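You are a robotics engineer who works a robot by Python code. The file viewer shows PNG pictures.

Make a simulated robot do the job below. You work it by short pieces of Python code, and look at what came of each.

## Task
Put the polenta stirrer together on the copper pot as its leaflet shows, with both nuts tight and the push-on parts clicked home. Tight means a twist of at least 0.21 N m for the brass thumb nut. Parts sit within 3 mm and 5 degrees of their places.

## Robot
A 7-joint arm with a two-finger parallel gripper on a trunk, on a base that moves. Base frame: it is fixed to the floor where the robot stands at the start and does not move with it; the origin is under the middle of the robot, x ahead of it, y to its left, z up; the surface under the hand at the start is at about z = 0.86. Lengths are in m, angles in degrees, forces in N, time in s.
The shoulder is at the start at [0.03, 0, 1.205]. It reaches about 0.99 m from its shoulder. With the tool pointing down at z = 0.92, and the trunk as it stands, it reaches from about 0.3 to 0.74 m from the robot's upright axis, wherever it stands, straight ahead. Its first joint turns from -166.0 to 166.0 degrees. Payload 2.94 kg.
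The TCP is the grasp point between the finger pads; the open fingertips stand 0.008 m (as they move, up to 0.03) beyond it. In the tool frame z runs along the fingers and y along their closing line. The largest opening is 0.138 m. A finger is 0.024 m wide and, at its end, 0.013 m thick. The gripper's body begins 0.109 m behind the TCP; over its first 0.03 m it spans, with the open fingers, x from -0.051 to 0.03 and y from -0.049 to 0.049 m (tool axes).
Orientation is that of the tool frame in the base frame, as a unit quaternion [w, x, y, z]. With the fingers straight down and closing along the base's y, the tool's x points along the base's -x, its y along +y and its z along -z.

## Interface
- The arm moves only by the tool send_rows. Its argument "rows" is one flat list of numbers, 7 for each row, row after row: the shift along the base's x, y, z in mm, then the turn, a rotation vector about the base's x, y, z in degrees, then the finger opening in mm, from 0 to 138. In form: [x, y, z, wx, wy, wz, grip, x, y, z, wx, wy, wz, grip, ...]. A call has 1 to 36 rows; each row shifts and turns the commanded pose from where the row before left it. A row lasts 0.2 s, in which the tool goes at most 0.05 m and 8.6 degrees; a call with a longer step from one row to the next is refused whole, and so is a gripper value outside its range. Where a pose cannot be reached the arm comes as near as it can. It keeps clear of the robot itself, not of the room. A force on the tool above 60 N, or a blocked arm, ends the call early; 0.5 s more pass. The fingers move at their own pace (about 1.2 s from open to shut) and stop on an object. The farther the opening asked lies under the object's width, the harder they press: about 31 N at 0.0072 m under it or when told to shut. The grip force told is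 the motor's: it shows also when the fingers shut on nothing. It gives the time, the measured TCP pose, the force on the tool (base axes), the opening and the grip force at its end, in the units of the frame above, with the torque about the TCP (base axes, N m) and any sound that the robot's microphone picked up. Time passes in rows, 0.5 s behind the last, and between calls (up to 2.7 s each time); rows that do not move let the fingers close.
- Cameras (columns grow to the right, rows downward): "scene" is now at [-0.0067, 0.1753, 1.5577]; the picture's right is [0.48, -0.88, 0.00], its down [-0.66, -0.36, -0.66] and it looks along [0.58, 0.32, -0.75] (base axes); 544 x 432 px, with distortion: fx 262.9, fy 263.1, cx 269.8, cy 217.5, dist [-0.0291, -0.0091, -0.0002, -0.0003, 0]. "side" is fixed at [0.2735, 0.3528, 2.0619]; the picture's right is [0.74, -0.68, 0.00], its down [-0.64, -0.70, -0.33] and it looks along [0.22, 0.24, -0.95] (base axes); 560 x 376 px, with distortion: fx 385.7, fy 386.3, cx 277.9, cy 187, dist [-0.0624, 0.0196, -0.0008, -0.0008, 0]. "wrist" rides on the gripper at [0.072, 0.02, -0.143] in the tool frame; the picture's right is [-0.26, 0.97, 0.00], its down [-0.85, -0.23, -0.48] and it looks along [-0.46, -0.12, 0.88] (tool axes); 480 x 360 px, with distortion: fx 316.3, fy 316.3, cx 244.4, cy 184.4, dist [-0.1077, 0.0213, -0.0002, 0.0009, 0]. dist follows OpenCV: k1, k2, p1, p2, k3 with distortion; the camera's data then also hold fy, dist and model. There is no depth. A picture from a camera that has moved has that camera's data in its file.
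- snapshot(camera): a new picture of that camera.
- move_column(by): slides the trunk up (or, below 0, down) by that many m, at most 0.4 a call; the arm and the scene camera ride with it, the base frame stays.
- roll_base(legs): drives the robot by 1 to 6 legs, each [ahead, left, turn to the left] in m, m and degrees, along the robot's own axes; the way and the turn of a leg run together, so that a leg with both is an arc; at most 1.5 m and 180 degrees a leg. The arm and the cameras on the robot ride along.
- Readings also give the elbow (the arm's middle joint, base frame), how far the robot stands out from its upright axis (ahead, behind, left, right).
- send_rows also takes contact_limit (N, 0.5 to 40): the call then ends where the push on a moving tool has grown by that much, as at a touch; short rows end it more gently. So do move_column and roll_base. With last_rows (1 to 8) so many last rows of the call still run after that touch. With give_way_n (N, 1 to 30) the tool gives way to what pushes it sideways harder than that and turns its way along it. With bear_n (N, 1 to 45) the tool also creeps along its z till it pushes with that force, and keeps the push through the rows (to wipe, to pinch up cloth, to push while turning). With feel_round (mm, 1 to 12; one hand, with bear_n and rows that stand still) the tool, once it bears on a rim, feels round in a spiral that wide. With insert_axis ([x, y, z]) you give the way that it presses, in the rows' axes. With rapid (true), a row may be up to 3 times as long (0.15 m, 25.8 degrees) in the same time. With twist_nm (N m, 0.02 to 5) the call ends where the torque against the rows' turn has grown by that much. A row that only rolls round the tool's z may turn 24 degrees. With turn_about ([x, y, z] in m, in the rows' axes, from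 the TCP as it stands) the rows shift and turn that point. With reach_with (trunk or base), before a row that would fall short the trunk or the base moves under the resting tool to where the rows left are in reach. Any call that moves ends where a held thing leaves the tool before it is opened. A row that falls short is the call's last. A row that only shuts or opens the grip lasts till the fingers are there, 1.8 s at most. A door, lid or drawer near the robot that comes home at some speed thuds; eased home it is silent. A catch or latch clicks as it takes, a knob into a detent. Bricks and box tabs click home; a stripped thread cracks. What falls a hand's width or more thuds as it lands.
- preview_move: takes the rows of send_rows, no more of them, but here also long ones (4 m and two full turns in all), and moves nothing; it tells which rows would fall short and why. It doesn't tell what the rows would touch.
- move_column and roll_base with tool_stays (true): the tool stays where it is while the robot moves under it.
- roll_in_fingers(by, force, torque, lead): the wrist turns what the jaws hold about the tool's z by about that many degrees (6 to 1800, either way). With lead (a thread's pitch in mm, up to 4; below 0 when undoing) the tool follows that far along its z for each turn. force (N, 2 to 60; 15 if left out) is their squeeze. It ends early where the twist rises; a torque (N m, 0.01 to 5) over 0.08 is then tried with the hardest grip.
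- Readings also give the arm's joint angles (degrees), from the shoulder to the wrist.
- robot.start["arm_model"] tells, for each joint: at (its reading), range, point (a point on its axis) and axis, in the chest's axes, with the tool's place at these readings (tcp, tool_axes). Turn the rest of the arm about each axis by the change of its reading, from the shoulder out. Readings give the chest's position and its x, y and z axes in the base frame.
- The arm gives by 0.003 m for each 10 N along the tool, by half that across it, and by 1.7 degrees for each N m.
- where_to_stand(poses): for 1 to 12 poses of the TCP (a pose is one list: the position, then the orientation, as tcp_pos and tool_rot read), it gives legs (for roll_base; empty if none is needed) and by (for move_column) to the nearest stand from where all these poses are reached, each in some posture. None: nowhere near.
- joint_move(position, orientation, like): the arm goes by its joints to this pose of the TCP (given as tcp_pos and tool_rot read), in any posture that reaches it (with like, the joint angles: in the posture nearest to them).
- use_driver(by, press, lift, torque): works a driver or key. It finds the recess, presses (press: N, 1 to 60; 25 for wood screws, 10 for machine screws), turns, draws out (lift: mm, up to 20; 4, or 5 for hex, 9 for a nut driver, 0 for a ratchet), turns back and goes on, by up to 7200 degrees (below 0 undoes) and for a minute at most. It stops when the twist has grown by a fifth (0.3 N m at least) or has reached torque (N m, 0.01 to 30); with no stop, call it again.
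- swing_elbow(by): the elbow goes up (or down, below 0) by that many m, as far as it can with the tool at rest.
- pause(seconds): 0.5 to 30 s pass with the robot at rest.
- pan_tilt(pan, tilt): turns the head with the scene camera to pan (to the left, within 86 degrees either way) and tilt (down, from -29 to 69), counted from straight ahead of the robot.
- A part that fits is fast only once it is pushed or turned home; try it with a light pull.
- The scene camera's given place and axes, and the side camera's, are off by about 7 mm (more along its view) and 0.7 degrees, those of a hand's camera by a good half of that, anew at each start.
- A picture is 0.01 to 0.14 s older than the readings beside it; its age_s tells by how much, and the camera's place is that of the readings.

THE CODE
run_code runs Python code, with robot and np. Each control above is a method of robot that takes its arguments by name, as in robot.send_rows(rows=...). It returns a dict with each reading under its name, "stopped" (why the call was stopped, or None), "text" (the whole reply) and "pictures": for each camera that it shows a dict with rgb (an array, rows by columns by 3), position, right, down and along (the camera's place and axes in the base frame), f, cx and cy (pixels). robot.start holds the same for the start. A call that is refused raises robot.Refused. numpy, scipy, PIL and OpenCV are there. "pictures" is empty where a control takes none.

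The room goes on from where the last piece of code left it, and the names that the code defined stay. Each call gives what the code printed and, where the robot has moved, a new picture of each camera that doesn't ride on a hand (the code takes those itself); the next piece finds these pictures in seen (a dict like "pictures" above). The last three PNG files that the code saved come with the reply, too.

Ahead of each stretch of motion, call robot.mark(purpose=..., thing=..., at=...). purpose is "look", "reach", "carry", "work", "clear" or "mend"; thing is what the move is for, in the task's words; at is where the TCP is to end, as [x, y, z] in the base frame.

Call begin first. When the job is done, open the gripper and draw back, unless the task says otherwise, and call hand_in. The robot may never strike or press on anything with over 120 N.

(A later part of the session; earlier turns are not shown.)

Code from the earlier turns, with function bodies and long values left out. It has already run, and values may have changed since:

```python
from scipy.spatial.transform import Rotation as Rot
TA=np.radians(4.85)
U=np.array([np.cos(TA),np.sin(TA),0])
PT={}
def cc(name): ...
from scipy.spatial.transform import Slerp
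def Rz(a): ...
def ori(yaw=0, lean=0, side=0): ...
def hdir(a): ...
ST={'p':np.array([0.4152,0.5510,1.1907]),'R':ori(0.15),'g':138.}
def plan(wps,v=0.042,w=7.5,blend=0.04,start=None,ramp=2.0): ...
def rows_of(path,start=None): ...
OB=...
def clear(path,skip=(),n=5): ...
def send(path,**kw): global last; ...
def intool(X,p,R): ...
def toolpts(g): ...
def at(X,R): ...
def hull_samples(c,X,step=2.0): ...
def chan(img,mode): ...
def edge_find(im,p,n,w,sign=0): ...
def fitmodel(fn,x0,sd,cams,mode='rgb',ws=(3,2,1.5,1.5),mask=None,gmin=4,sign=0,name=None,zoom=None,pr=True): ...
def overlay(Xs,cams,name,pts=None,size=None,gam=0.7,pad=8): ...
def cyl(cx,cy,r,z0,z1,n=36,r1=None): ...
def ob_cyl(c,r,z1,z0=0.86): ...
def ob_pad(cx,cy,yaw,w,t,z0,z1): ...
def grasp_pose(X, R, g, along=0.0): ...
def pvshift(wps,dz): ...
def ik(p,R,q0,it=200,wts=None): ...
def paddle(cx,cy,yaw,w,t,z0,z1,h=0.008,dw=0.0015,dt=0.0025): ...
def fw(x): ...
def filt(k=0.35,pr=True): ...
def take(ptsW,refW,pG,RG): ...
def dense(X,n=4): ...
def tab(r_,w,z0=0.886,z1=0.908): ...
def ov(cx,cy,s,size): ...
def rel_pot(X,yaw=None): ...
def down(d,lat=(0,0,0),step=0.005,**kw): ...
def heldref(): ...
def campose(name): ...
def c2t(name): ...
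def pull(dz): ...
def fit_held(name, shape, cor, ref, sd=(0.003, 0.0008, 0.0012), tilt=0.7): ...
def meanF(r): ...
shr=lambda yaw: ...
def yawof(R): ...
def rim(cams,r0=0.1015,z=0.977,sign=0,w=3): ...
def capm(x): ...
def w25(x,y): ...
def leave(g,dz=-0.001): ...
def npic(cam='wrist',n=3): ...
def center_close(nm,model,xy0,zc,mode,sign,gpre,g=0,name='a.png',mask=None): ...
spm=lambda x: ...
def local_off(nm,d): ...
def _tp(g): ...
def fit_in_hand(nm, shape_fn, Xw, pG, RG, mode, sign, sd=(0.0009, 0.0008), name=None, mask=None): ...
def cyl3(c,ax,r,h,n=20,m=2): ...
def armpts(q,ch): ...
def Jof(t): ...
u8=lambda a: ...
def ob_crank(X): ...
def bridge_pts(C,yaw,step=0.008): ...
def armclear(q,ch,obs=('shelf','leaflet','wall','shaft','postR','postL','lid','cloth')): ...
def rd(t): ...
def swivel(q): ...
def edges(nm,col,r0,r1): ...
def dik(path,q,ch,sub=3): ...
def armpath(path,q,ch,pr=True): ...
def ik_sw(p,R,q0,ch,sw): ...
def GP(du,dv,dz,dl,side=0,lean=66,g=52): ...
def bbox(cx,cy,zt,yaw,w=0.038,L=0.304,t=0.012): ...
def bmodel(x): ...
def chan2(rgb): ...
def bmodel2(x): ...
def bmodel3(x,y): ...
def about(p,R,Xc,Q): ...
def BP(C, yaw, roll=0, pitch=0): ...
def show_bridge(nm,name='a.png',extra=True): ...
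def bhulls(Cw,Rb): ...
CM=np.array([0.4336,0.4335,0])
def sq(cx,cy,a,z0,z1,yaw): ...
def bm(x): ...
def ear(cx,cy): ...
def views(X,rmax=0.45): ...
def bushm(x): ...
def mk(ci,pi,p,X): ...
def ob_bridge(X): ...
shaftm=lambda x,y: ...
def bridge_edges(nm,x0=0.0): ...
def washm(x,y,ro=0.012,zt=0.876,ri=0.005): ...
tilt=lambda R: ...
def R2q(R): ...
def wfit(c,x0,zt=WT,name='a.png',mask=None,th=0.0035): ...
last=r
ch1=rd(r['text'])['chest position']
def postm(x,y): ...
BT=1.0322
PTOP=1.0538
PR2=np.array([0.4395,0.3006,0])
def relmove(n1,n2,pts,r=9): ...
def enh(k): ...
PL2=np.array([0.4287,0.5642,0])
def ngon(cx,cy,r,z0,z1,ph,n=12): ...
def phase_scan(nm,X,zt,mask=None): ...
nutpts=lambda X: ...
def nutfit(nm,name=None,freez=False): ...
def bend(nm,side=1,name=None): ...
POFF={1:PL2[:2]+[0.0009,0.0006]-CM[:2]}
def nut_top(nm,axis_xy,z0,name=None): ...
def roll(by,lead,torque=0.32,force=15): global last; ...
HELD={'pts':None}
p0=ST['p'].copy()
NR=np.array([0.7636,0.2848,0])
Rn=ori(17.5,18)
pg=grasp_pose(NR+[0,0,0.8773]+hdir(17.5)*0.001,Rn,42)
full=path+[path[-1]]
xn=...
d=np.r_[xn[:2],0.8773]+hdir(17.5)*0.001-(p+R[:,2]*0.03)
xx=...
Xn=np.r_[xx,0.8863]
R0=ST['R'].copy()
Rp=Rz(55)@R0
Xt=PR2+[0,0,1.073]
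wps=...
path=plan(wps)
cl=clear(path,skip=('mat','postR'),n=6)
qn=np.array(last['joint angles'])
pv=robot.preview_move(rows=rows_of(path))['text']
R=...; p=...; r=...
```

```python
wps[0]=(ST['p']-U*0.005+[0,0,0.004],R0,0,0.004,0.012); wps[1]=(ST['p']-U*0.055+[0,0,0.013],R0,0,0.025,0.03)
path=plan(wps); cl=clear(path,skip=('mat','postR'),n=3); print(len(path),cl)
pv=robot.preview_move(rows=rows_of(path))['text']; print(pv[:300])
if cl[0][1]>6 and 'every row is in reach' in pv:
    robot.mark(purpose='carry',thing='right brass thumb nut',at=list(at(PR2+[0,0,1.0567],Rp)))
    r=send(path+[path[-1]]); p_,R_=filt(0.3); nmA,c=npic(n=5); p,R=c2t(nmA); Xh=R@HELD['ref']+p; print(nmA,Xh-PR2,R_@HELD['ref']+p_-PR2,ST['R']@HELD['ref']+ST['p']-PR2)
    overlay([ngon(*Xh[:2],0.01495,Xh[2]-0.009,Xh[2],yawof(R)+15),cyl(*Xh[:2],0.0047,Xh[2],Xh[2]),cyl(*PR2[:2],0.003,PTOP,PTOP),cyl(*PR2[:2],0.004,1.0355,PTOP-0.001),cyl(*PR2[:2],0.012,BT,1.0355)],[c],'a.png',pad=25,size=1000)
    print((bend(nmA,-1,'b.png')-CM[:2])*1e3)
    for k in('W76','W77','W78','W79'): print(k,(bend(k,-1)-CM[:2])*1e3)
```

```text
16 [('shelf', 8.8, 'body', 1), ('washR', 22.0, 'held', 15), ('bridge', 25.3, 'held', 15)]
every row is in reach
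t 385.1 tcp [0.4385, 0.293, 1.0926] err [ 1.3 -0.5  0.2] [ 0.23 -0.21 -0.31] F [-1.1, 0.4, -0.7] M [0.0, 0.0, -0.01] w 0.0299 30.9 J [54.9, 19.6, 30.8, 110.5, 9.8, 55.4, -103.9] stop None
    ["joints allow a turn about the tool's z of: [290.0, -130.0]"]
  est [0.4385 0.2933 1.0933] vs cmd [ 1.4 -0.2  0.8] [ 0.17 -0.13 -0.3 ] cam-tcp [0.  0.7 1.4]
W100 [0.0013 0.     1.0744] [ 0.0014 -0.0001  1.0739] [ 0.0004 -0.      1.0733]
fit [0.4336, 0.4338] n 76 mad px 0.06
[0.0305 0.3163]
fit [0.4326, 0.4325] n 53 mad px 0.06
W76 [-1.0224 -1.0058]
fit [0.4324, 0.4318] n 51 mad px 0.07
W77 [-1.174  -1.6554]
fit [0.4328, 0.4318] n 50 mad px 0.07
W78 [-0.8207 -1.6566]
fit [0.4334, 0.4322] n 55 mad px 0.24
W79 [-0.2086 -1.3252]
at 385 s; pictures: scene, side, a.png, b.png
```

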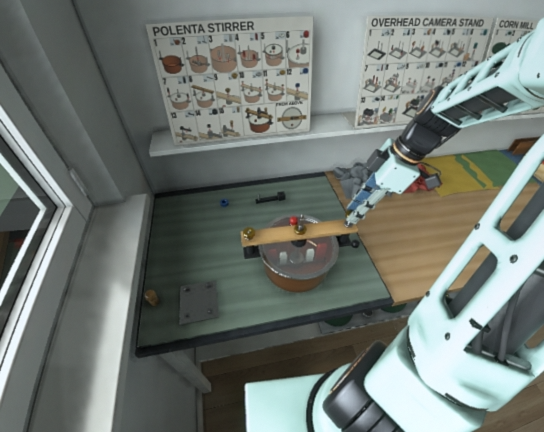

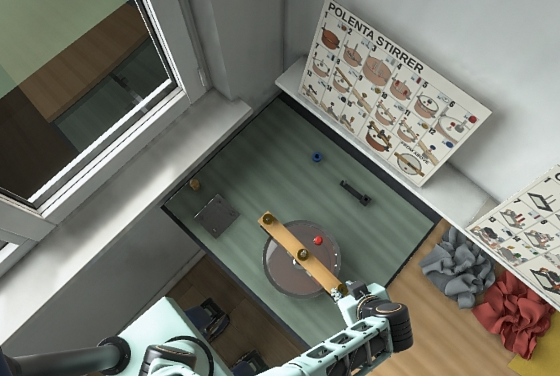

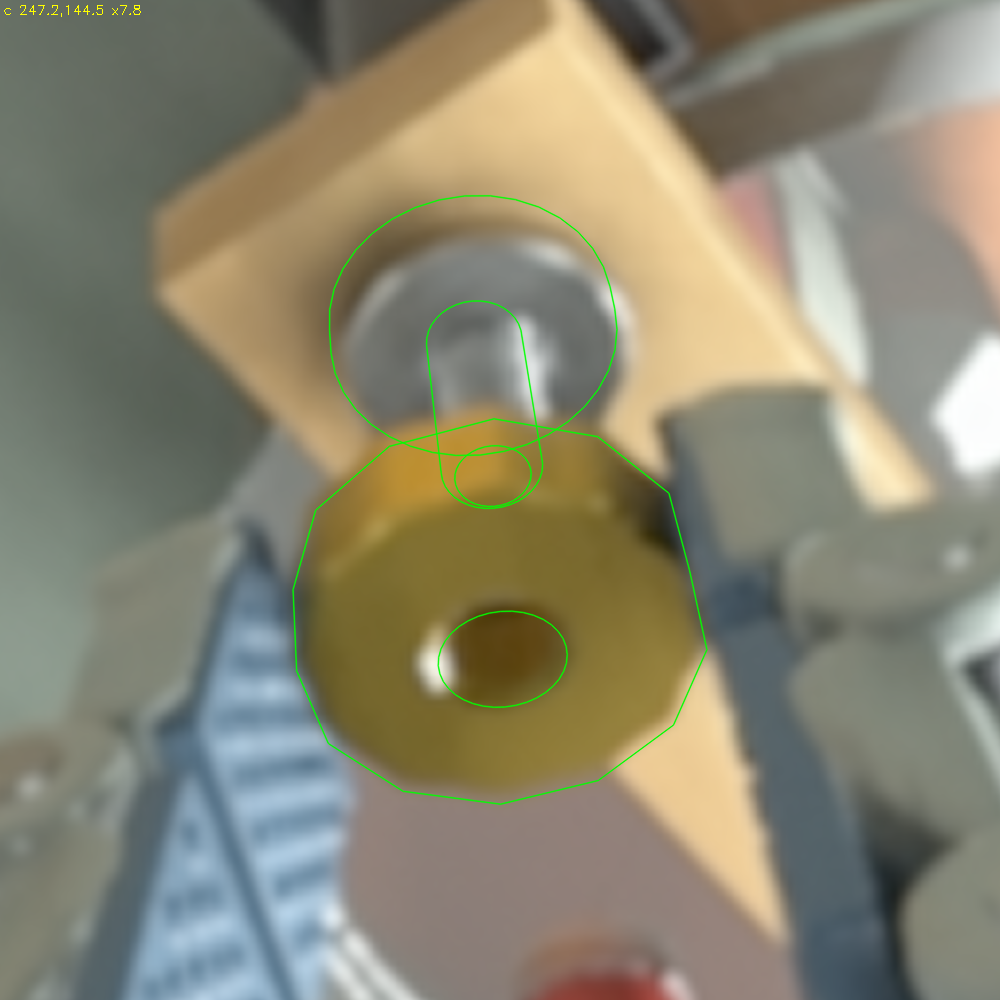

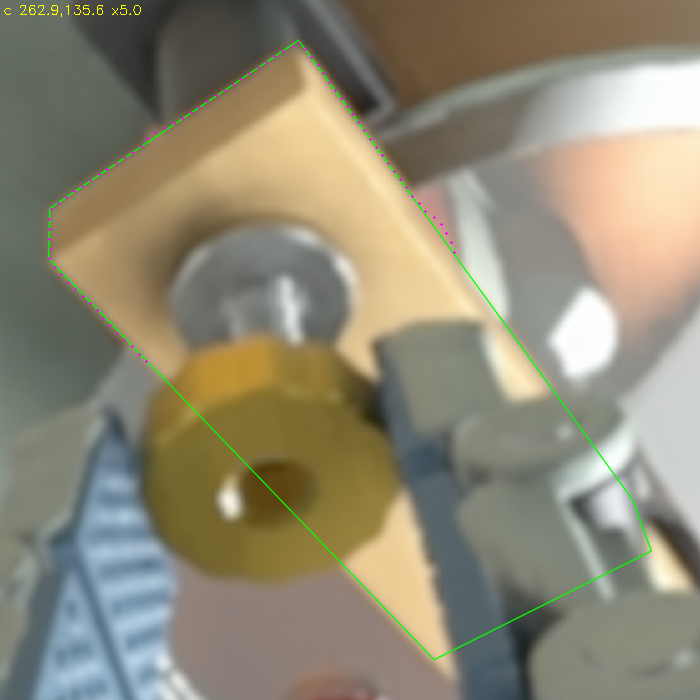

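```python
HELD['ref']=np.array([-0.00045,-0.0001,0.0208]); POFF[-1]=PR2[:2]+[-0.0001,0.0017]-(CM[:2]+[0.00003,0.00032])
r=down(0.003,lat=[-0.0012,0.002,0],step=0.001)
p_,R_=filt(0.3); nm,c=npic(n=5); p,R=c2t(nm); Xh=R@HELD['ref']+p
b=bend(nm,-1); tgt=b+POFF[-1]; print(nm,'post minus nut',(tgt-Xh[:2])*1e3,Xh[2],(R_@HELD['ref']+p_)[2],(ST['R']@HELD['ref']+ST['p'])[2])
overlay([ngon(*Xh[:2],0.01495,Xh[2]-0.009,Xh[2],yawof(R)+15),cyl(*Xh[:2],0.0047,Xh[2],Xh[2]),cyl(*tgt,0.004,1.0355,PTOP-0.001),cyl(*tgt,0.012,1.0355,1.0355)],[c],'a.png',pad=8,size=1000)
```

```text
t 386.0 tcp [0.4366, 0.2944, 1.0891] err [ 0.2 -1.1 -0.6] [ 0.12 -0.08 -0.2 ] F [-0.6, 0.0, -0.4] M [0.0, 0.05, -0.03] w 0.0299 31.0 J [54.8, 19.7, 30.8, 111.0, 9.7, 54.8, -103.9] stop None
    ["joints allow a turn about the tool's z of: [290.0, -130.0]"]
  est [0.4372 0.2947 1.0894] vs cmd [ 0.8 -0.8 -0.3] [ 0.12 -0.01 -0.18] cam-tcp [1.1 0.6 0.5]
fit [0.4342, 0.4336] n 76 mad px 0.05
W101 post minus nut [0.2415 0.5912] 1.0699157584126826 1.0697266104413952 1.0699597169473967
at 386 s; pictures: scene, side, a.png
```

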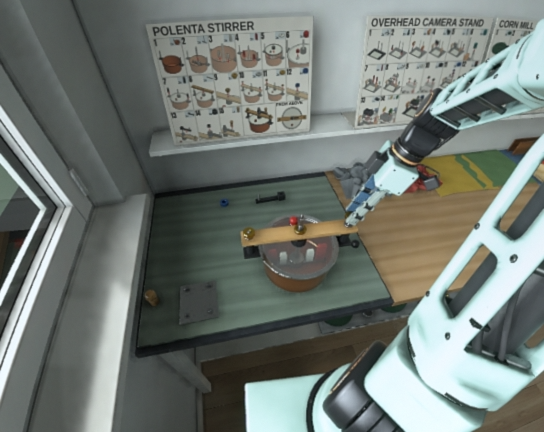

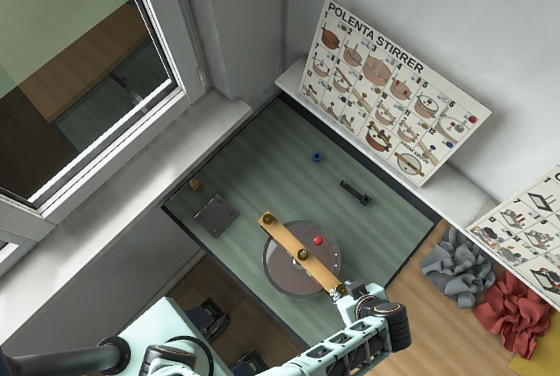

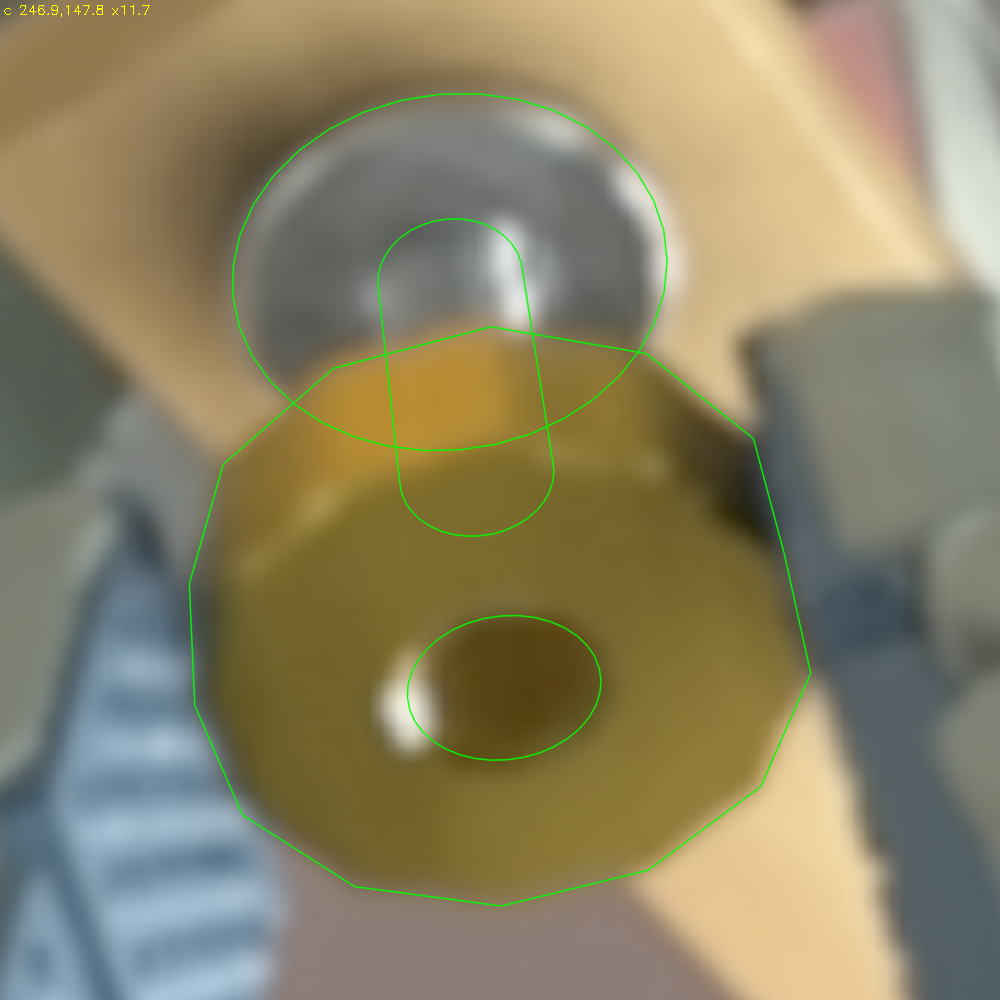

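```python
r=down(0.020,lat=[0.0,0.0006,0],step=0.0015,contact_limit=5)
p_,R_=filt(0.3); nm,c=npic(n=5); p,R=c2t(nm); Xh=R@HELD['ref']+p
b=bend(nm,-1); tgt=b+POFF[-1]; print(nm,'post minus nut',(tgt-Xh[:2])*1e3,Xh[2],(R_@HELD['ref']+p_)[2])
overlay([ngon(*Xh[:2],0.01495,Xh[2]-0.009,Xh[2],yawof(R)+15),cyl(*Xh[:2],0.0047,Xh[2],Xh[2]),cyl(*tgt,0.003,PTOP,PTOP)],[c],'a.png',pad=6,size=900)
```

```text
t 387.6 tcp [0.4369, 0.2959, 1.0851] err [ 0.3  0.1 15.5] [-0.25 -0.04 -0.07] F [-0.2, -1.2, 0.7] M [-0.05, 0.01, -0.01] w 0.0299 30.5 J [54.6, 19.9, 30.7, 111.3, 9.6, 54.2, -103.8] stop stopped in row 6: the force on the tool changed by as much as was asked; the commanded pose now lies on the row's line, as far along as the tool got
    ["joints allow a turn about the tool's z of: [290.0, -130.0]", "stopped in row 6: the force on the tool changed by as much as was asked; the commanded pose now lies on the row's line, as far along as the tool got"]
  est [0.4376 0.2955 1.0855] vs cmd [ 0.7 -0.4  0.4] [ 0.07  0.05 -0.03] cam-tcp [ 1.3 -0.8  0.8]
fit [0.4345, 0.4337] n 75 mad px 0.03
W102 post minus nut [-0.0501  0.4996] 1.06636183236056 1.0658582831146566
at 388 s; pictures: scene, side, a.png
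```

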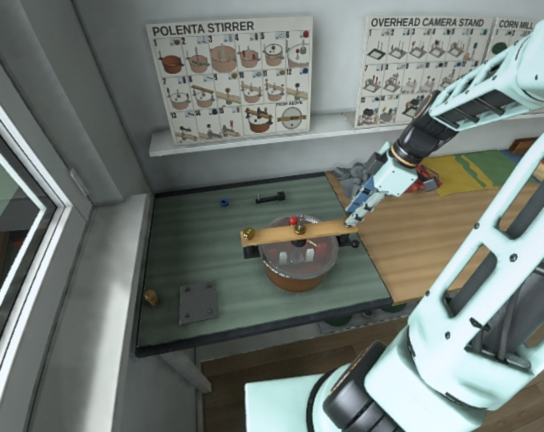

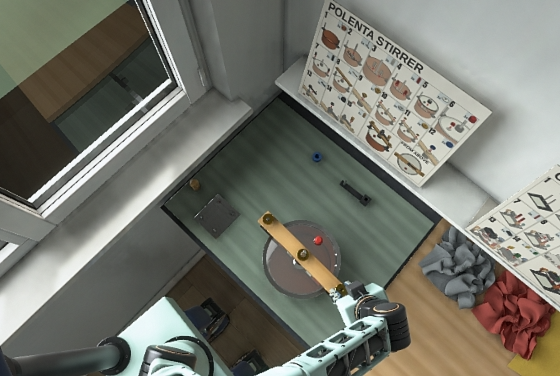

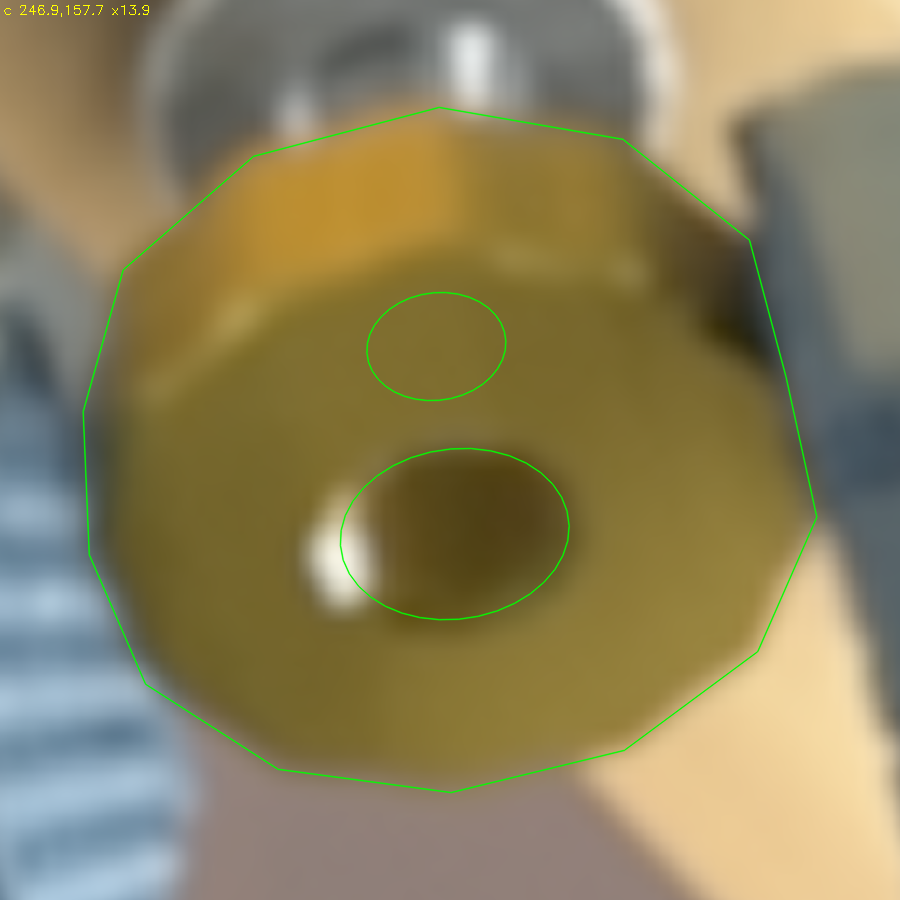

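```python
r=pull(-0.0012); F=np.array(meanF(r)); print(F, r['ft_torque'])
```

```text
t 388.3 tcp [0.4368, 0.2959, 1.0851] err [-0.3  0.1  1.1] [-0.02 -0.01  0.01] F [-0.9, -2.2, 2.4] M [-0.07, 0.0, 0.0] w 0.0299 30.8 J [54.6, 19.9, 30.7, 111.3, 9.5, 54.1, -103.8] stop None
    ['mean force: [-0.05, -2.52, 2.53]', "joints allow a turn about the tool's z of: [290.0, -130.0]"]
[-0.05 -2.52  2.53] [-0.07, 0.0, 0.0]
at 388 s; pictures: scene, side
```

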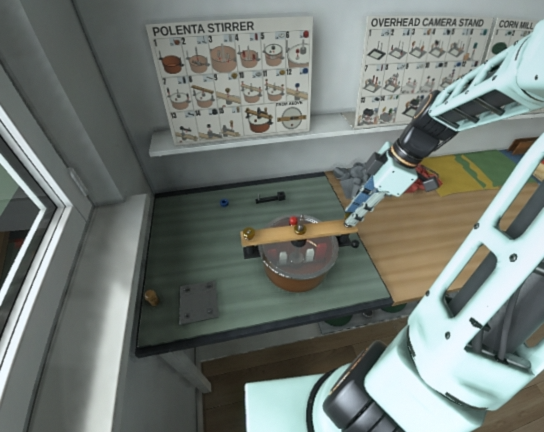

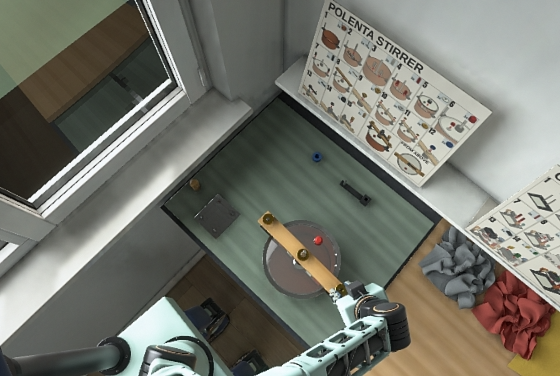

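```python
r=down(0.014,lat=[0.0,-0.0009,0],step=0.001,contact_limit=5)
p_,R_=filt(0.3); nm,c=npic(n=5); p,R=c2t(nm); Xh=R@HELD['ref']+p
b=bend(nm,-1); tgt=b+POFF[-1]; print(nm,'post minus nut',(tgt-Xh[:2])*1e3,Xh[2],(R_@HELD['ref']+p_)[2])
overlay([ngon(*Xh[:2],0.01495,Xh[2]-0.009,Xh[2],yawof(R)+15),cyl(*Xh[:2],0.0047,Xh[2],Xh[2]),cyl(*tgt,0.003,PTOP,PTOP)],[c],'a.png',pad=6,size=900)
```

```text
t 390.9 tcp [0.4364, 0.2943, 1.0772] err [-0.7 -0.6  7.2] [-0.02 -0.01  0.01] F [-1.2, -2.9, -0.2] M [-0.07, -0.01, -0.02] w 0.0299 30.9 J [54.5, 20.9, 30.4, 111.9, 9.3, 52.7, -104.1] stop stopped in row 10: the force on the tool changed by as much as was asked; the commanded pose now lies on the row's line, as far along as the tool got
    ["joints allow a turn about the tool's z of: [300.0, -130.0]", "stopped in row 10: the force on the tool changed by as much as was asked; the commanded pose now lies on the row's line, as far along as the tool got"]
  est [0.4365 0.2935 1.0773] vs cmd [ 0.1 -0.8  0.1] [ 0.06  0.02 -0.03] cam-tcp [ 0.2 -1.5  0.1]
fit [0.4338, 0.4329] n 65 mad px 0.04
W103 post minus nut [0.7869 2.049 ] 1.057767450466364 1.0576094975127455
at 391 s; pictures: scene, side, a.png
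```

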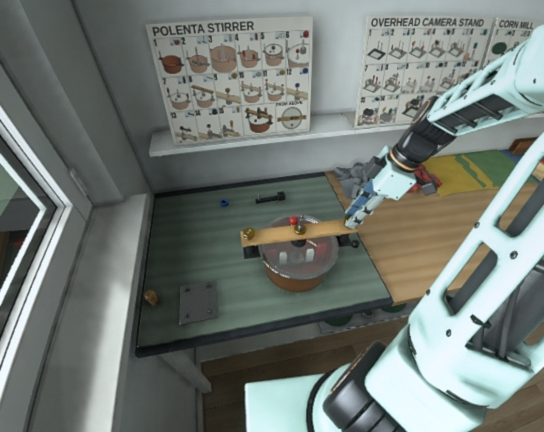

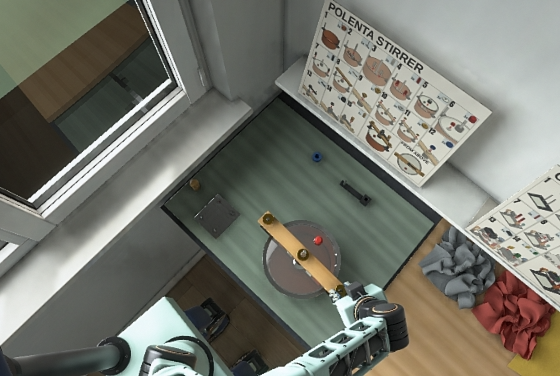

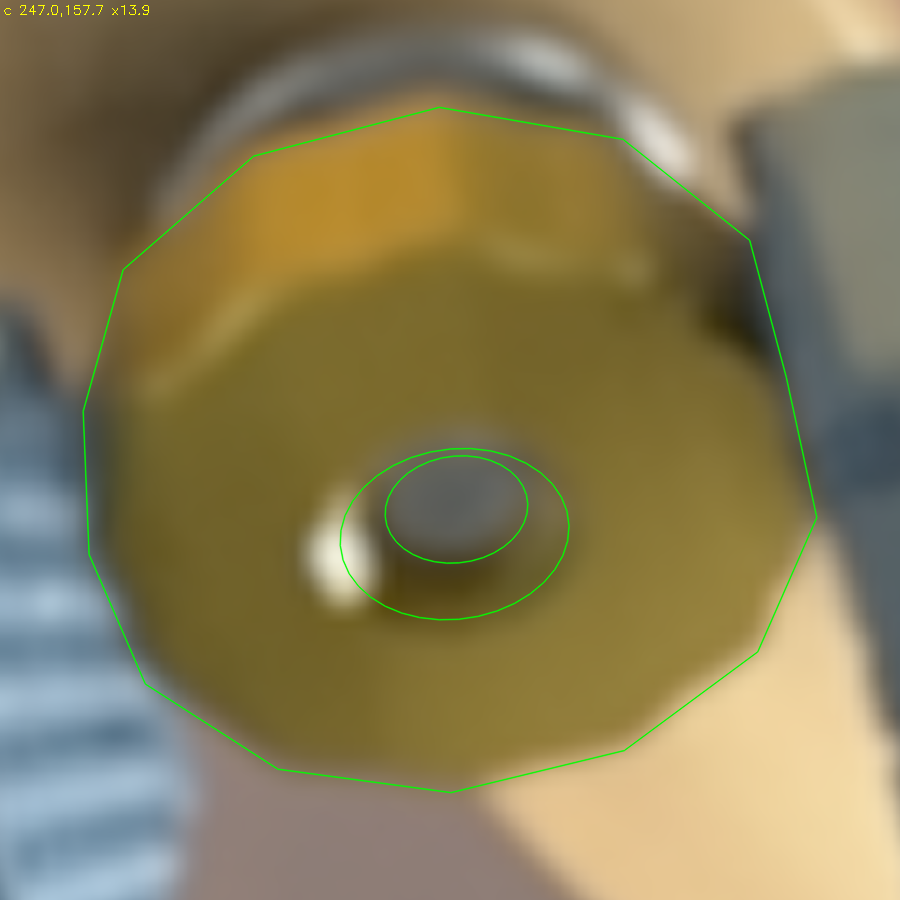

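```python
ST['g']=0; Xc=ST['p']+ST['R']@HELD['ref']+[-0.0001,-0.0006,0]; yw=yawof(ST['R']); Rv=ori(yw,0); pv_=Xc-Rv@[0,0,0.0212]
robot.mark(purpose='work',thing='right brass thumb nut',at=list(pv_-[0,0,0.005]))
sl=Slerp([0,1],Rot.from_matrix([ST['R'],Rv])); pa=[(ST['p']+[0,-0.0004,0],ST['R'],37)]
for t in(0.2,0.55,0.85,1,1):
    Rt=sl(t).as_matrix(); pa.append((Xc-Rt@(HELD['ref']*(1-t)+t*np.array([0,0,0.0212])),Rt,37))
r=send(pa)
filt(0.3); nm0,c=npic(n=5); p,R=c2t(nm0); b=bend(nm0,-1); tgt=b+POFF[-1]; print(nm0,'post minus tool axis',(tgt-(p+R[:,2]*0.025)[:2])*1e3,'tilt',np.degrees(R[:2,2]),'tip z',p[2]-0.03)
print(nut_top(nm0,tgt,1.0567))
```

```text
t 392.6 tcp [0.4384, 0.3005, 1.077] err [-0.1  0.6 -1.8] [0.51 0.09 0.01] F [0.3, 0.3, -0.1] M [0.03, 0.05, 0.0] w 0.0371 0.0 J [39.3, 17.8, 25.9, 112.3, -9.2, 52.2, -81.6] stop None
    ["joints allow a turn about the tool's z of: [270.0, -140.0]"]
  est [0.439  0.3005 1.0776] vs cmd [ 0.5  0.6 -1.1] [ 0.52  0.16 -0.01] cam-tcp [1.2 0.1 1.3]
fit [0.4342, 0.4332] n 53 mad px 0.05
W104 post minus tool axis [0.5615 0.8105] tilt [-0.2331  0.5334] tip z 1.048223642817846
[ 1.054  28.9014  0.0004  0.0003]
at 393 s; pictures: scene, side, a.png
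```

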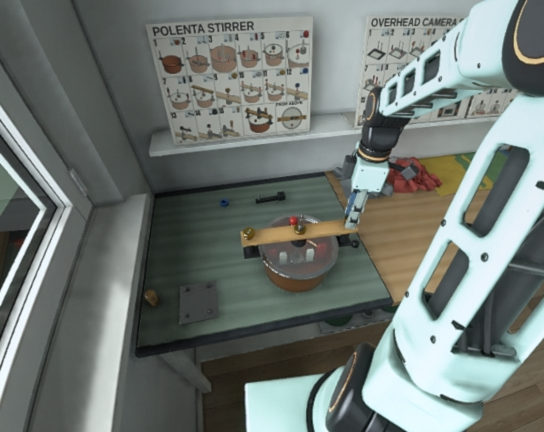

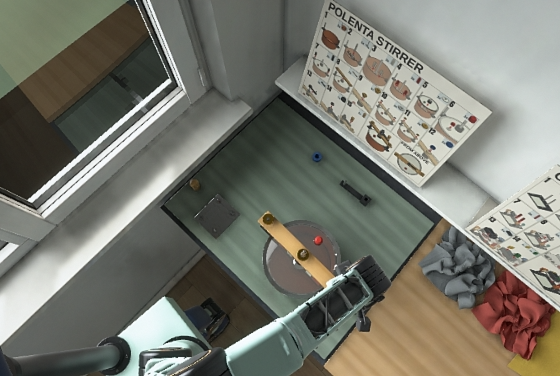

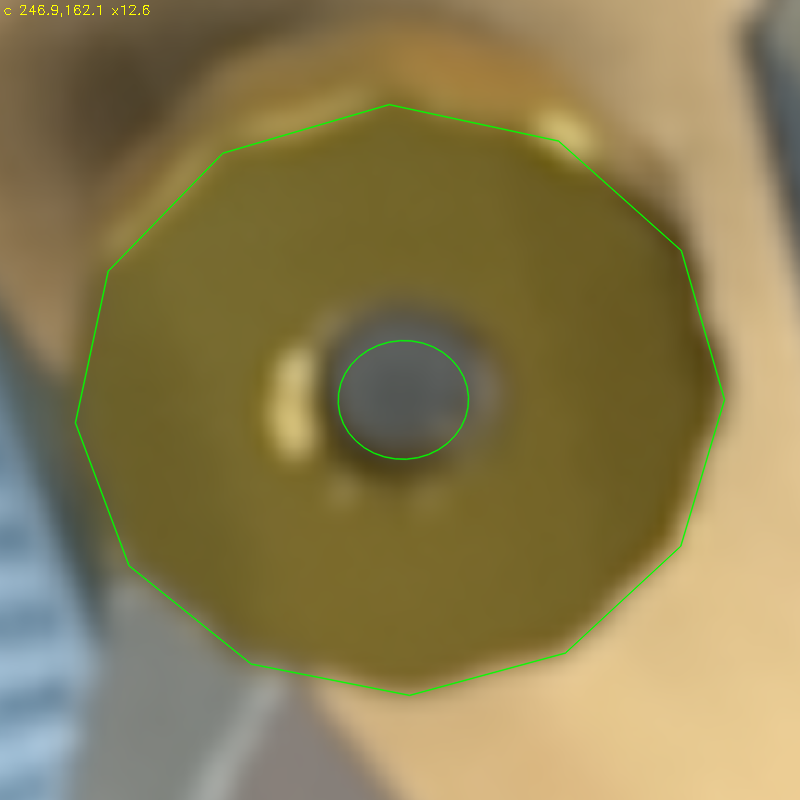

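```python
Q=Rot.from_rotvec(np.radians([-0.45,-0.15,0])).as_matrix(); Xc=ST['p']+ST['R'][:,2]*0.025; pp,RR=about(ST['p'],ST['R'],Xc,Q)
r=send([(pp+[0.0003,0.0003,0.0002],RR,37)])
r=roll(1800,1.25)
nm2,c=npic(n=5); p,R=c2t(nm2); print(nm2,'yaw',yawof(R)); b=bend(nm2,-1); tgt=b+POFF[-1]; print('post minus tool axis',(tgt-(p+R[:,2]*0.025)[:2])*1e3,'tip z',p[2]-0.03)
print(nut_top(nm2,tgt,1.051))
```

```text
t 393.2 tcp [0.4379, 0.3022, 1.0785] err [-1.   1.6 -0.1] [ 0.24 -0.22  0.02] F [0.5, 0.0, 0.5] M [-0.01, -0.01, 0.01] w 0.0371 0.0 J [39.0, 17.2, 25.9, 113.0, -9.4, 51.5, -81.1] stop None
    ["joints allow a turn about the tool's z of: [270.0, -140.0]"]
t 451.8 tcp [0.4382, 0.3008, 1.0724] err [-0.7  0.2 -6.2] [  0.98  -0.17 109.99] F [-0.5, -0.5, 0.9] M [0.0, -0.03, -0.02] w 0.0452 0.0 J [-9.5, 19.3, -31.5, 112.4, 13.5, 52.2, 148.2] stop None
    ['mean force: [0.15, -0.18, 0.04]', 'fingers rolled: 1150.0', 'strokes: 7']
W105 yaw -177.6780039252582
fit [0.434, 0.4343] n 44 mad px 0.06
post minus tool axis [0.0631 1.0412] tip z 1.0435296365740327
[ 1.0501 19.6397 -0.002  -0.0004]
at 452 s; pictures: scene, side, a.png
```

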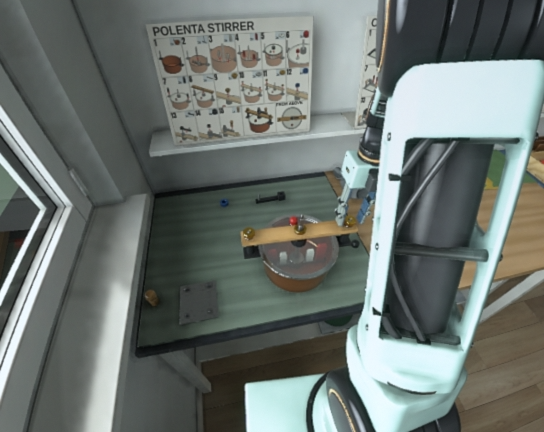

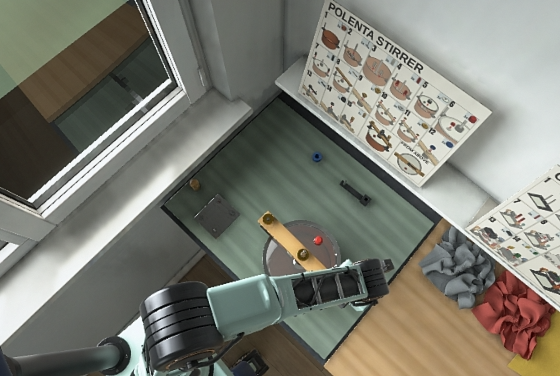

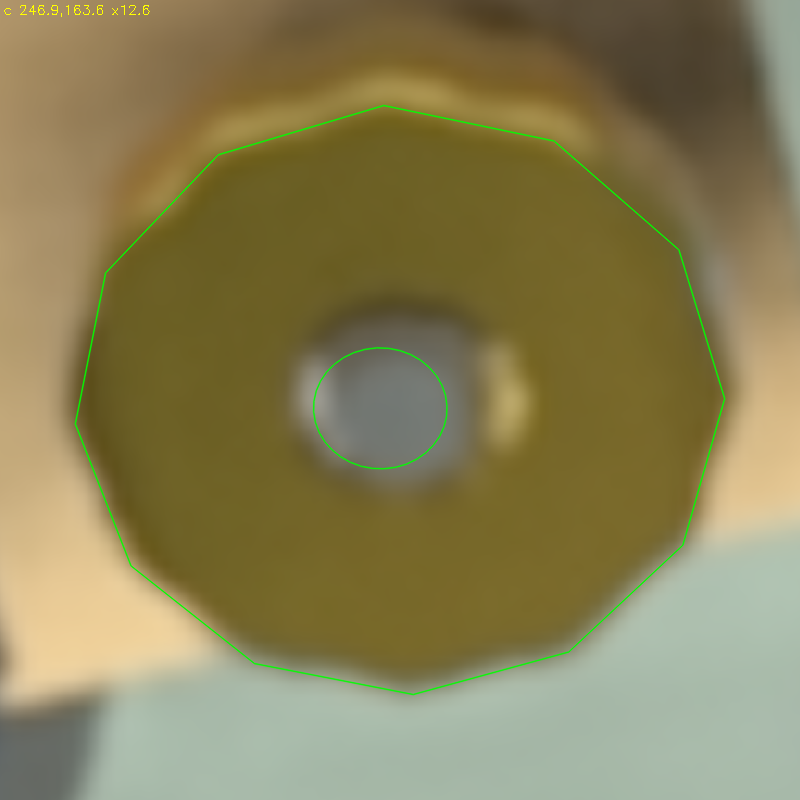

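```python
print('tilt',np.degrees(ST['R'][:2,2]))
r=roll(720,1.25)
nm2,c=npic(n=5); p,R=c2t(nm2); print(nm2,'yaw',yawof(R)); b=bend(nm2,-1); tgt=b+POFF[-1]; print('post minus tool axis',(tgt-(p+R[:,2]*0.025)[:2])*1e3,'tip z',p[2]-0.03)
print(nut_top(nm2,tgt,1.051))
```

```text
tilt [-0.3221  0.8203]
t 484.1 tcp [0.438, 0.3014, 1.0694] err [-1.   0.4 -3.6] [ 0.46 -0.65 70.89] F [0.0, 0.3, 0.0] M [0.0, -0.02, 0.01] w 0.0452 0.0 J [-17.4, 21.8, -41.2, 112.3, 18.3, 53.2, 73.3] stop the twist at the wrist rose to the torque asked for
    ['mean force: [-0.11, -0.39, -0.15]', 'fingers rolled: 324.0', 'strokes: 4', 'stopped: the twist at the wrist rose to the torque asked for']
W106 yaw -106.75791644430488
fit [0.4322, 0.4332] n 41 mad px 0.41
post minus tool axis [-0.3868  0.5354] tip z 1.0405978886918328
[ 1.0483 34.8854 -0.0007 -0.0027]
at 484 s; pictures: scene, side, a.png
```

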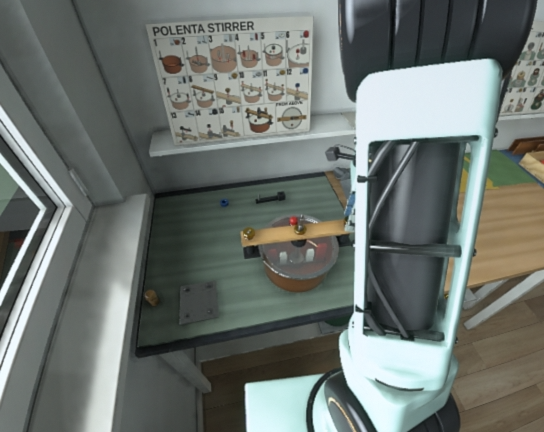

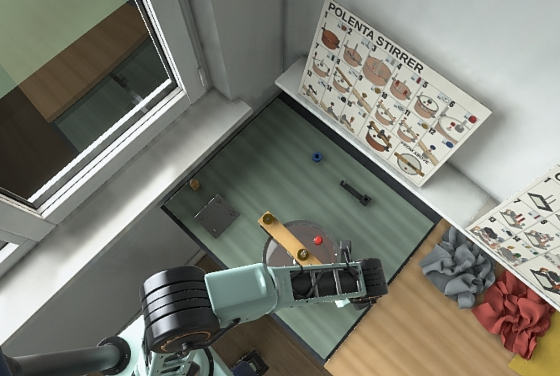

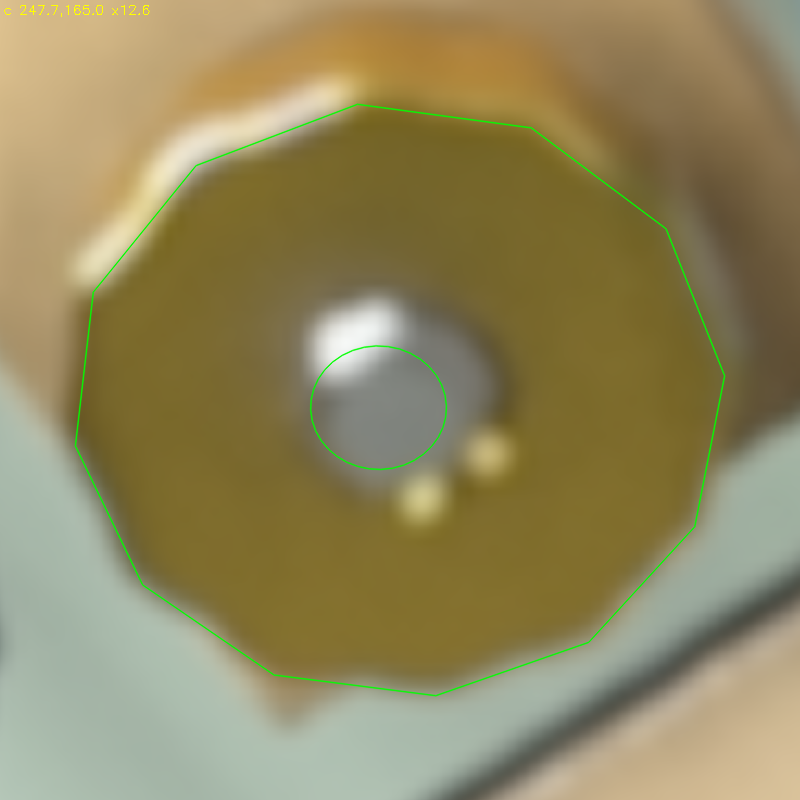

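```python
OB['nutRs']=ob_cyl(PR2,0.0152,1.052,1.036)
print(views(PT['blue'],0.36))
xb=fitmodel(lambda x:[cyl(x[0],x[1],x[2],0.872,x[3]),cyl(x[0],x[1],x[4],x[3],x[3])[:36]],[*PT['blue'][:2],0.0135,0.887,0.007],[.002,.002,.001,.003,.001],[cc(k) for k in('W3','W49','W50')],'rgb',name='a.png',zoom=520)
xb2=fitmodel(lambda x:[cyl(x[0],x[1],x[2],0.872,x[3])],xb[:4],[.002,.002,.001,.003],[cc(k) for k in('W3','W49','W50')],'blue',sign=-1)
```

```text
[('W3', [61.0, 48.0], np.float64(0.333), 46), ('W27', [179.0, 343.0], np.float64(0.347), 34), ('W49', [182.0, 140.0], np.float64(0.337), 45), ('W50', [166.0, 88.0], np.float64(0.291), 30), ('W51', [164.0, 87.0], np.float64(0.292), 30), ('W52', [161.0, 85.0], np.float64(0.289), 29), ('W53', [162.0, 85.0], np.float64(0.292), 29)]
fit [0.7158, 0.648, 0.0143, 0.8865, 0.0074] n 223 mad px 0.5
fit [0.7162, 0.6478, 0.0139, 0.8874] n 148 mad px 0.56
at 484 s; pictures: a.png
```

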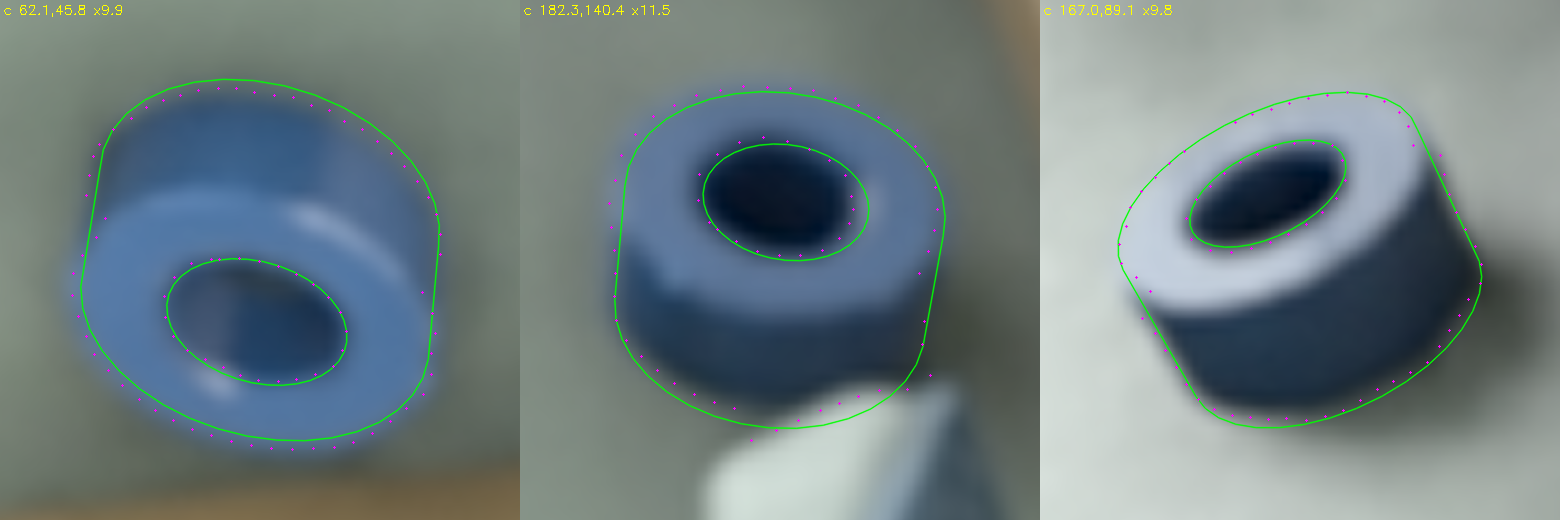

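```python
HELD={'pts':None}; p0=ST['p'].copy(); BL=np.array([0.7161,0.6477,0]); OB['blue']=ob_cyl(BL,0.014,0.887)
Rn=ori(TA,12); pg=grasp_pose(BL+[0,0,0.877]+U*0.001,Rn,42); print(clear([(pg,Rn,42)]))
wps=[(p0+[0,0,0.036],ST['R'],44,0.015,0.03),(p0+[0.10,0.07,0.04],ori(-75,3),42,0.06),(pg-U*0.07+[0,-0.04,0.075],ori(TA-8,12),42,0.04),(pg-U*0.033+[0,0,0.014],Rn,42,0.015,0.025),(pg-U*0.008+[0,0,0.004],Rn,42,0,0.015)]
path=plan(wps,w=8.2); cl=clear(path,skip=('nutRs','mat','blue','bridge'),n=6); print(len(path),cl,clear(path,n=4)); qn=np.array(last['joint angles']); armpath(path,qn,ch1); print(min(q[1] for q,_ in dik(path,qn,ch1)))
full=path+[path[-1]]; pv=robot.preview_move(rows=rows_of(full+[(pg,Rn,42)]))['text']; print(pv[:300])
bluem=lambda x,y,zt=0.8866:[cyl(x,y,0.0141,zt-0.0142,zt)]
if cl[0][1]>6 and 'every row is in reach' in pv:
    robot.mark(purpose='clear',thing='right brass thumb nut',at=list(p0+[0,0,0.036])); r=send(full[:3])
    if not r['stopped']:
        robot.mark(purpose='reach',thing='blue collar',at=list(pg)); r=send(full[3:])
        filt(0.3); nm,c=npic(); print(nm); p,R=c2t(nm)
        xn=fitmodel(lambda x:bluem(*x),BL[:2],[.003,.003],[c],'blue',sign=-1,ws=(4,2,1.5),name='a.png')
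        print((np.r_[xn[:2],0.877]-(p+R[:,2]*0.03))*1e3)
```

```text
[('mat', 2.5, 'fing', 0), ('blue', 6.9, 'fing', 0), ('shelf', 13.9, 'body', 0), ('leaflet', 28.1, 'wrist', 0), ('crank', 79.6, 'fing', 0)]
22 [('shelf', 8.9, 'body', 20), ('washR', 14.1, 'fing', 0), ('postR', 17.1, 'fing', 0), ('spR2', 30.1, 'fing', 0), ('leaflet', 35.0, 'wrist', 21), ('lid', 41.1, 'fing', 10)] [('nutRs', 5.6, 'fing', 0), ('blue', 6.2, 'fing', 20), ('mat', 6.5, 'fing', 21), ('shelf', 8.9, 'body', 20)]
  arm [(('wjoint', 'shelf'), 49.6, 21), (('wjoint', 'leaflet'), 54.0, 21), (('fore', 'leaflet'), 109.9, 21), (('fore', 'shelf'), 114.2, 21)] maxerr 0.0 q [-24.  64.  -9.  58.   6.  47.  17.] sw 8
19.012799196428265
every row is in reach
t 485.3 tcp [0.4549, 0.3104, 1.1059] err [ 0.3 -2.2 -0.8] [0.09 0.07 0.02] F [0.5, 0.0, -0.5] M [0.02, 0.0, 0.02] w 0.0432 0.0 J [-19.1, 20.0, -40.9, 107.4, 15.1, 58.7, 73.0] stop None
    ["joints allow a turn about the tool's z of: [140.0, -260.0]"]
t 489.5 tcp [0.7039, 0.6467, 0.9106] err [ 1.  -0.4  0.3] [-0.01 -0.06  0.03] F [-0.1, -0.3, -0.4] M [0.01, 0.02, 0.0] w 0.0414 0.1 J [-23.8, 64.4, -8.0, 57.6, 4.2, 47.0, 17.9] stop None
    ["joints allow a turn about the tool's z of: [170.0, -210.0]"]
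  est [0.7041 0.6474 0.9104] vs cmd [1.2 0.3 0. ] [0.04 0.02 0.05] cam-tcp [ 0.5  1.3 -0.5]
W107
fit [0.7159, 0.6491] n 81 mad px 0.29
[ 5.5395  0.8336 -3.629 ]
at 490 s; pictures: scene, side, a.png
```

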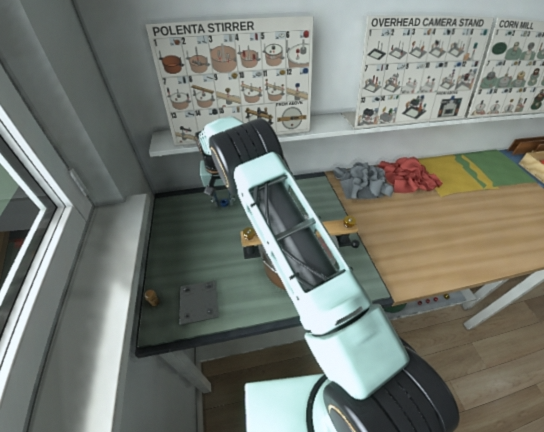

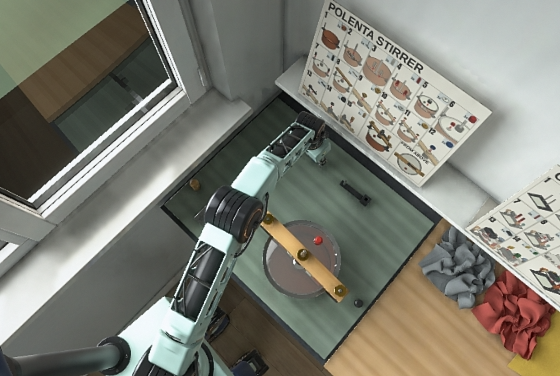

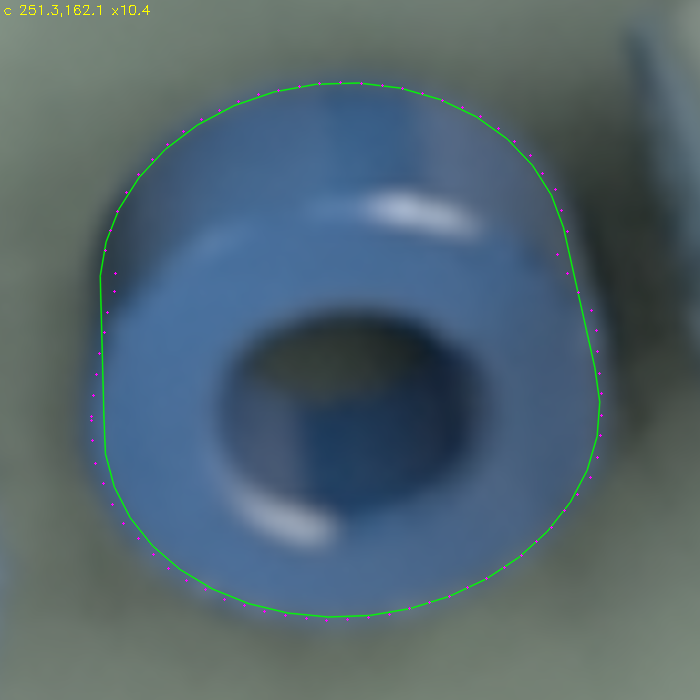

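```python
d=np.r_[xn[:2],0.877]+U*0.001-(p+R[:,2]*0.03)
path=plan([(ST['p']+d,ST['R'],37)],v=0.004); print(clear(path,n=3))
r=send(path+[path[-1]],contact_limit=5)
if not r['stopped']:
    filt(0.3); nm,c=npic()
    xx=fitmodel(lambda x:bluem(*x),xn[:2],[.003,.003],[c],'blue',sign=-1,ws=(4,2,1.5)); p,R=c2t(nm); off=intool(np.r_[xx,0.8866],p,R)[0]; z1=(p+R[:,2]*0.03)[2]; print(off*1e3,z1)
    q=ST['p']+R[:,1]*off[1]*0.8
    r=send([(q,ST['R'],33),(q,ST['R'],0)]); pG,RG=filt(0.3); nmG,c=npic(n=5); p,R=c2t(nmG)
    o=R@(off*[1,0,1])+p
    # the tool's height from all readings; the part's top then follows in this picture's frame
    zt=np.mean([z1,(p+R[:,2]*0.03)[2],(np.array(r['tcp_pos'])+R[:,2]*0.03)[2],(ST['p']+ST['R'][:,2]*0.03)[2]]); ztop=0.8866+(p+R[:,2]*0.03)[2]-zt
    xx=fitmodel(lambda x:bluem(*x,ztop),o[:2],[.003,.003],[c],'blue',sign=-1,ws=(4,2,1.5),name='a.png',mask=lambda ci,pi,p_,P:abs((P-o)@R[:,1])<0.012); off2=intool(np.r_[xx,ztop],p,R)[0]; print(nmG,off2*1e3,zt,ztop)
```

```text
[('mat', 2.9, 'fing', 3), ('blue', 4.1, 'fing', 3), ('shelf', 10.4, 'body', 0)]
t 491.5 tcp [0.7096, 0.6461, 0.9068] err [-0.2 -2.   0.1] [-0.03 -0.18  0.01] F [0.3, 0.7, 0.2] M [0.02, 0.01, -0.01] w 0.0367 0.1 J [-23.4, 65.9, -8.0, 55.1, 4.2, 47.9, 17.8] stop None
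    ["joints allow a turn about the tool's z of: [170.0, -210.0]"]
  est [0.7099 0.646  0.9072] vs cmd [ 0.1 -2.1  0.5] [-0.01 -0.12  0.04] cam-tcp [ 0.5 -0.1  0.8]
fit [0.7158, 0.6469] n 83 mad px 0.42
[-1.2679  0.8219 21.6058] 0.8781257329745753
t 492.3 tcp [0.711, 0.649, 0.9068] err [ 1.2  0.9 -0.1] [-0.02 -0.15  0.  ] F [-0.2, -0.1, 0.5] M [0.02, 0.01, 0.03] w 0.0289 31.2 J [-23.5, 66.0, -8.0, 54.9, 4.2, 48.0, 17.9] stop None
    ["joints allow a turn about the tool's z of: [170.0, -210.0]"]
  est [0.7101 0.6484 0.9069] vs cmd [0.3 0.3 0. ] [-0.04 -0.05  0.  ] cam-tcp [-1.8 -1.2  0.1]
fit [0.7141, 0.6478] n 46 mad px 0.28
W109 [-0.8328  0.0364 21.014 ] 0.8776370393086727 0.886404007338833
at 492 s; pictures: scene, side, a.png
```

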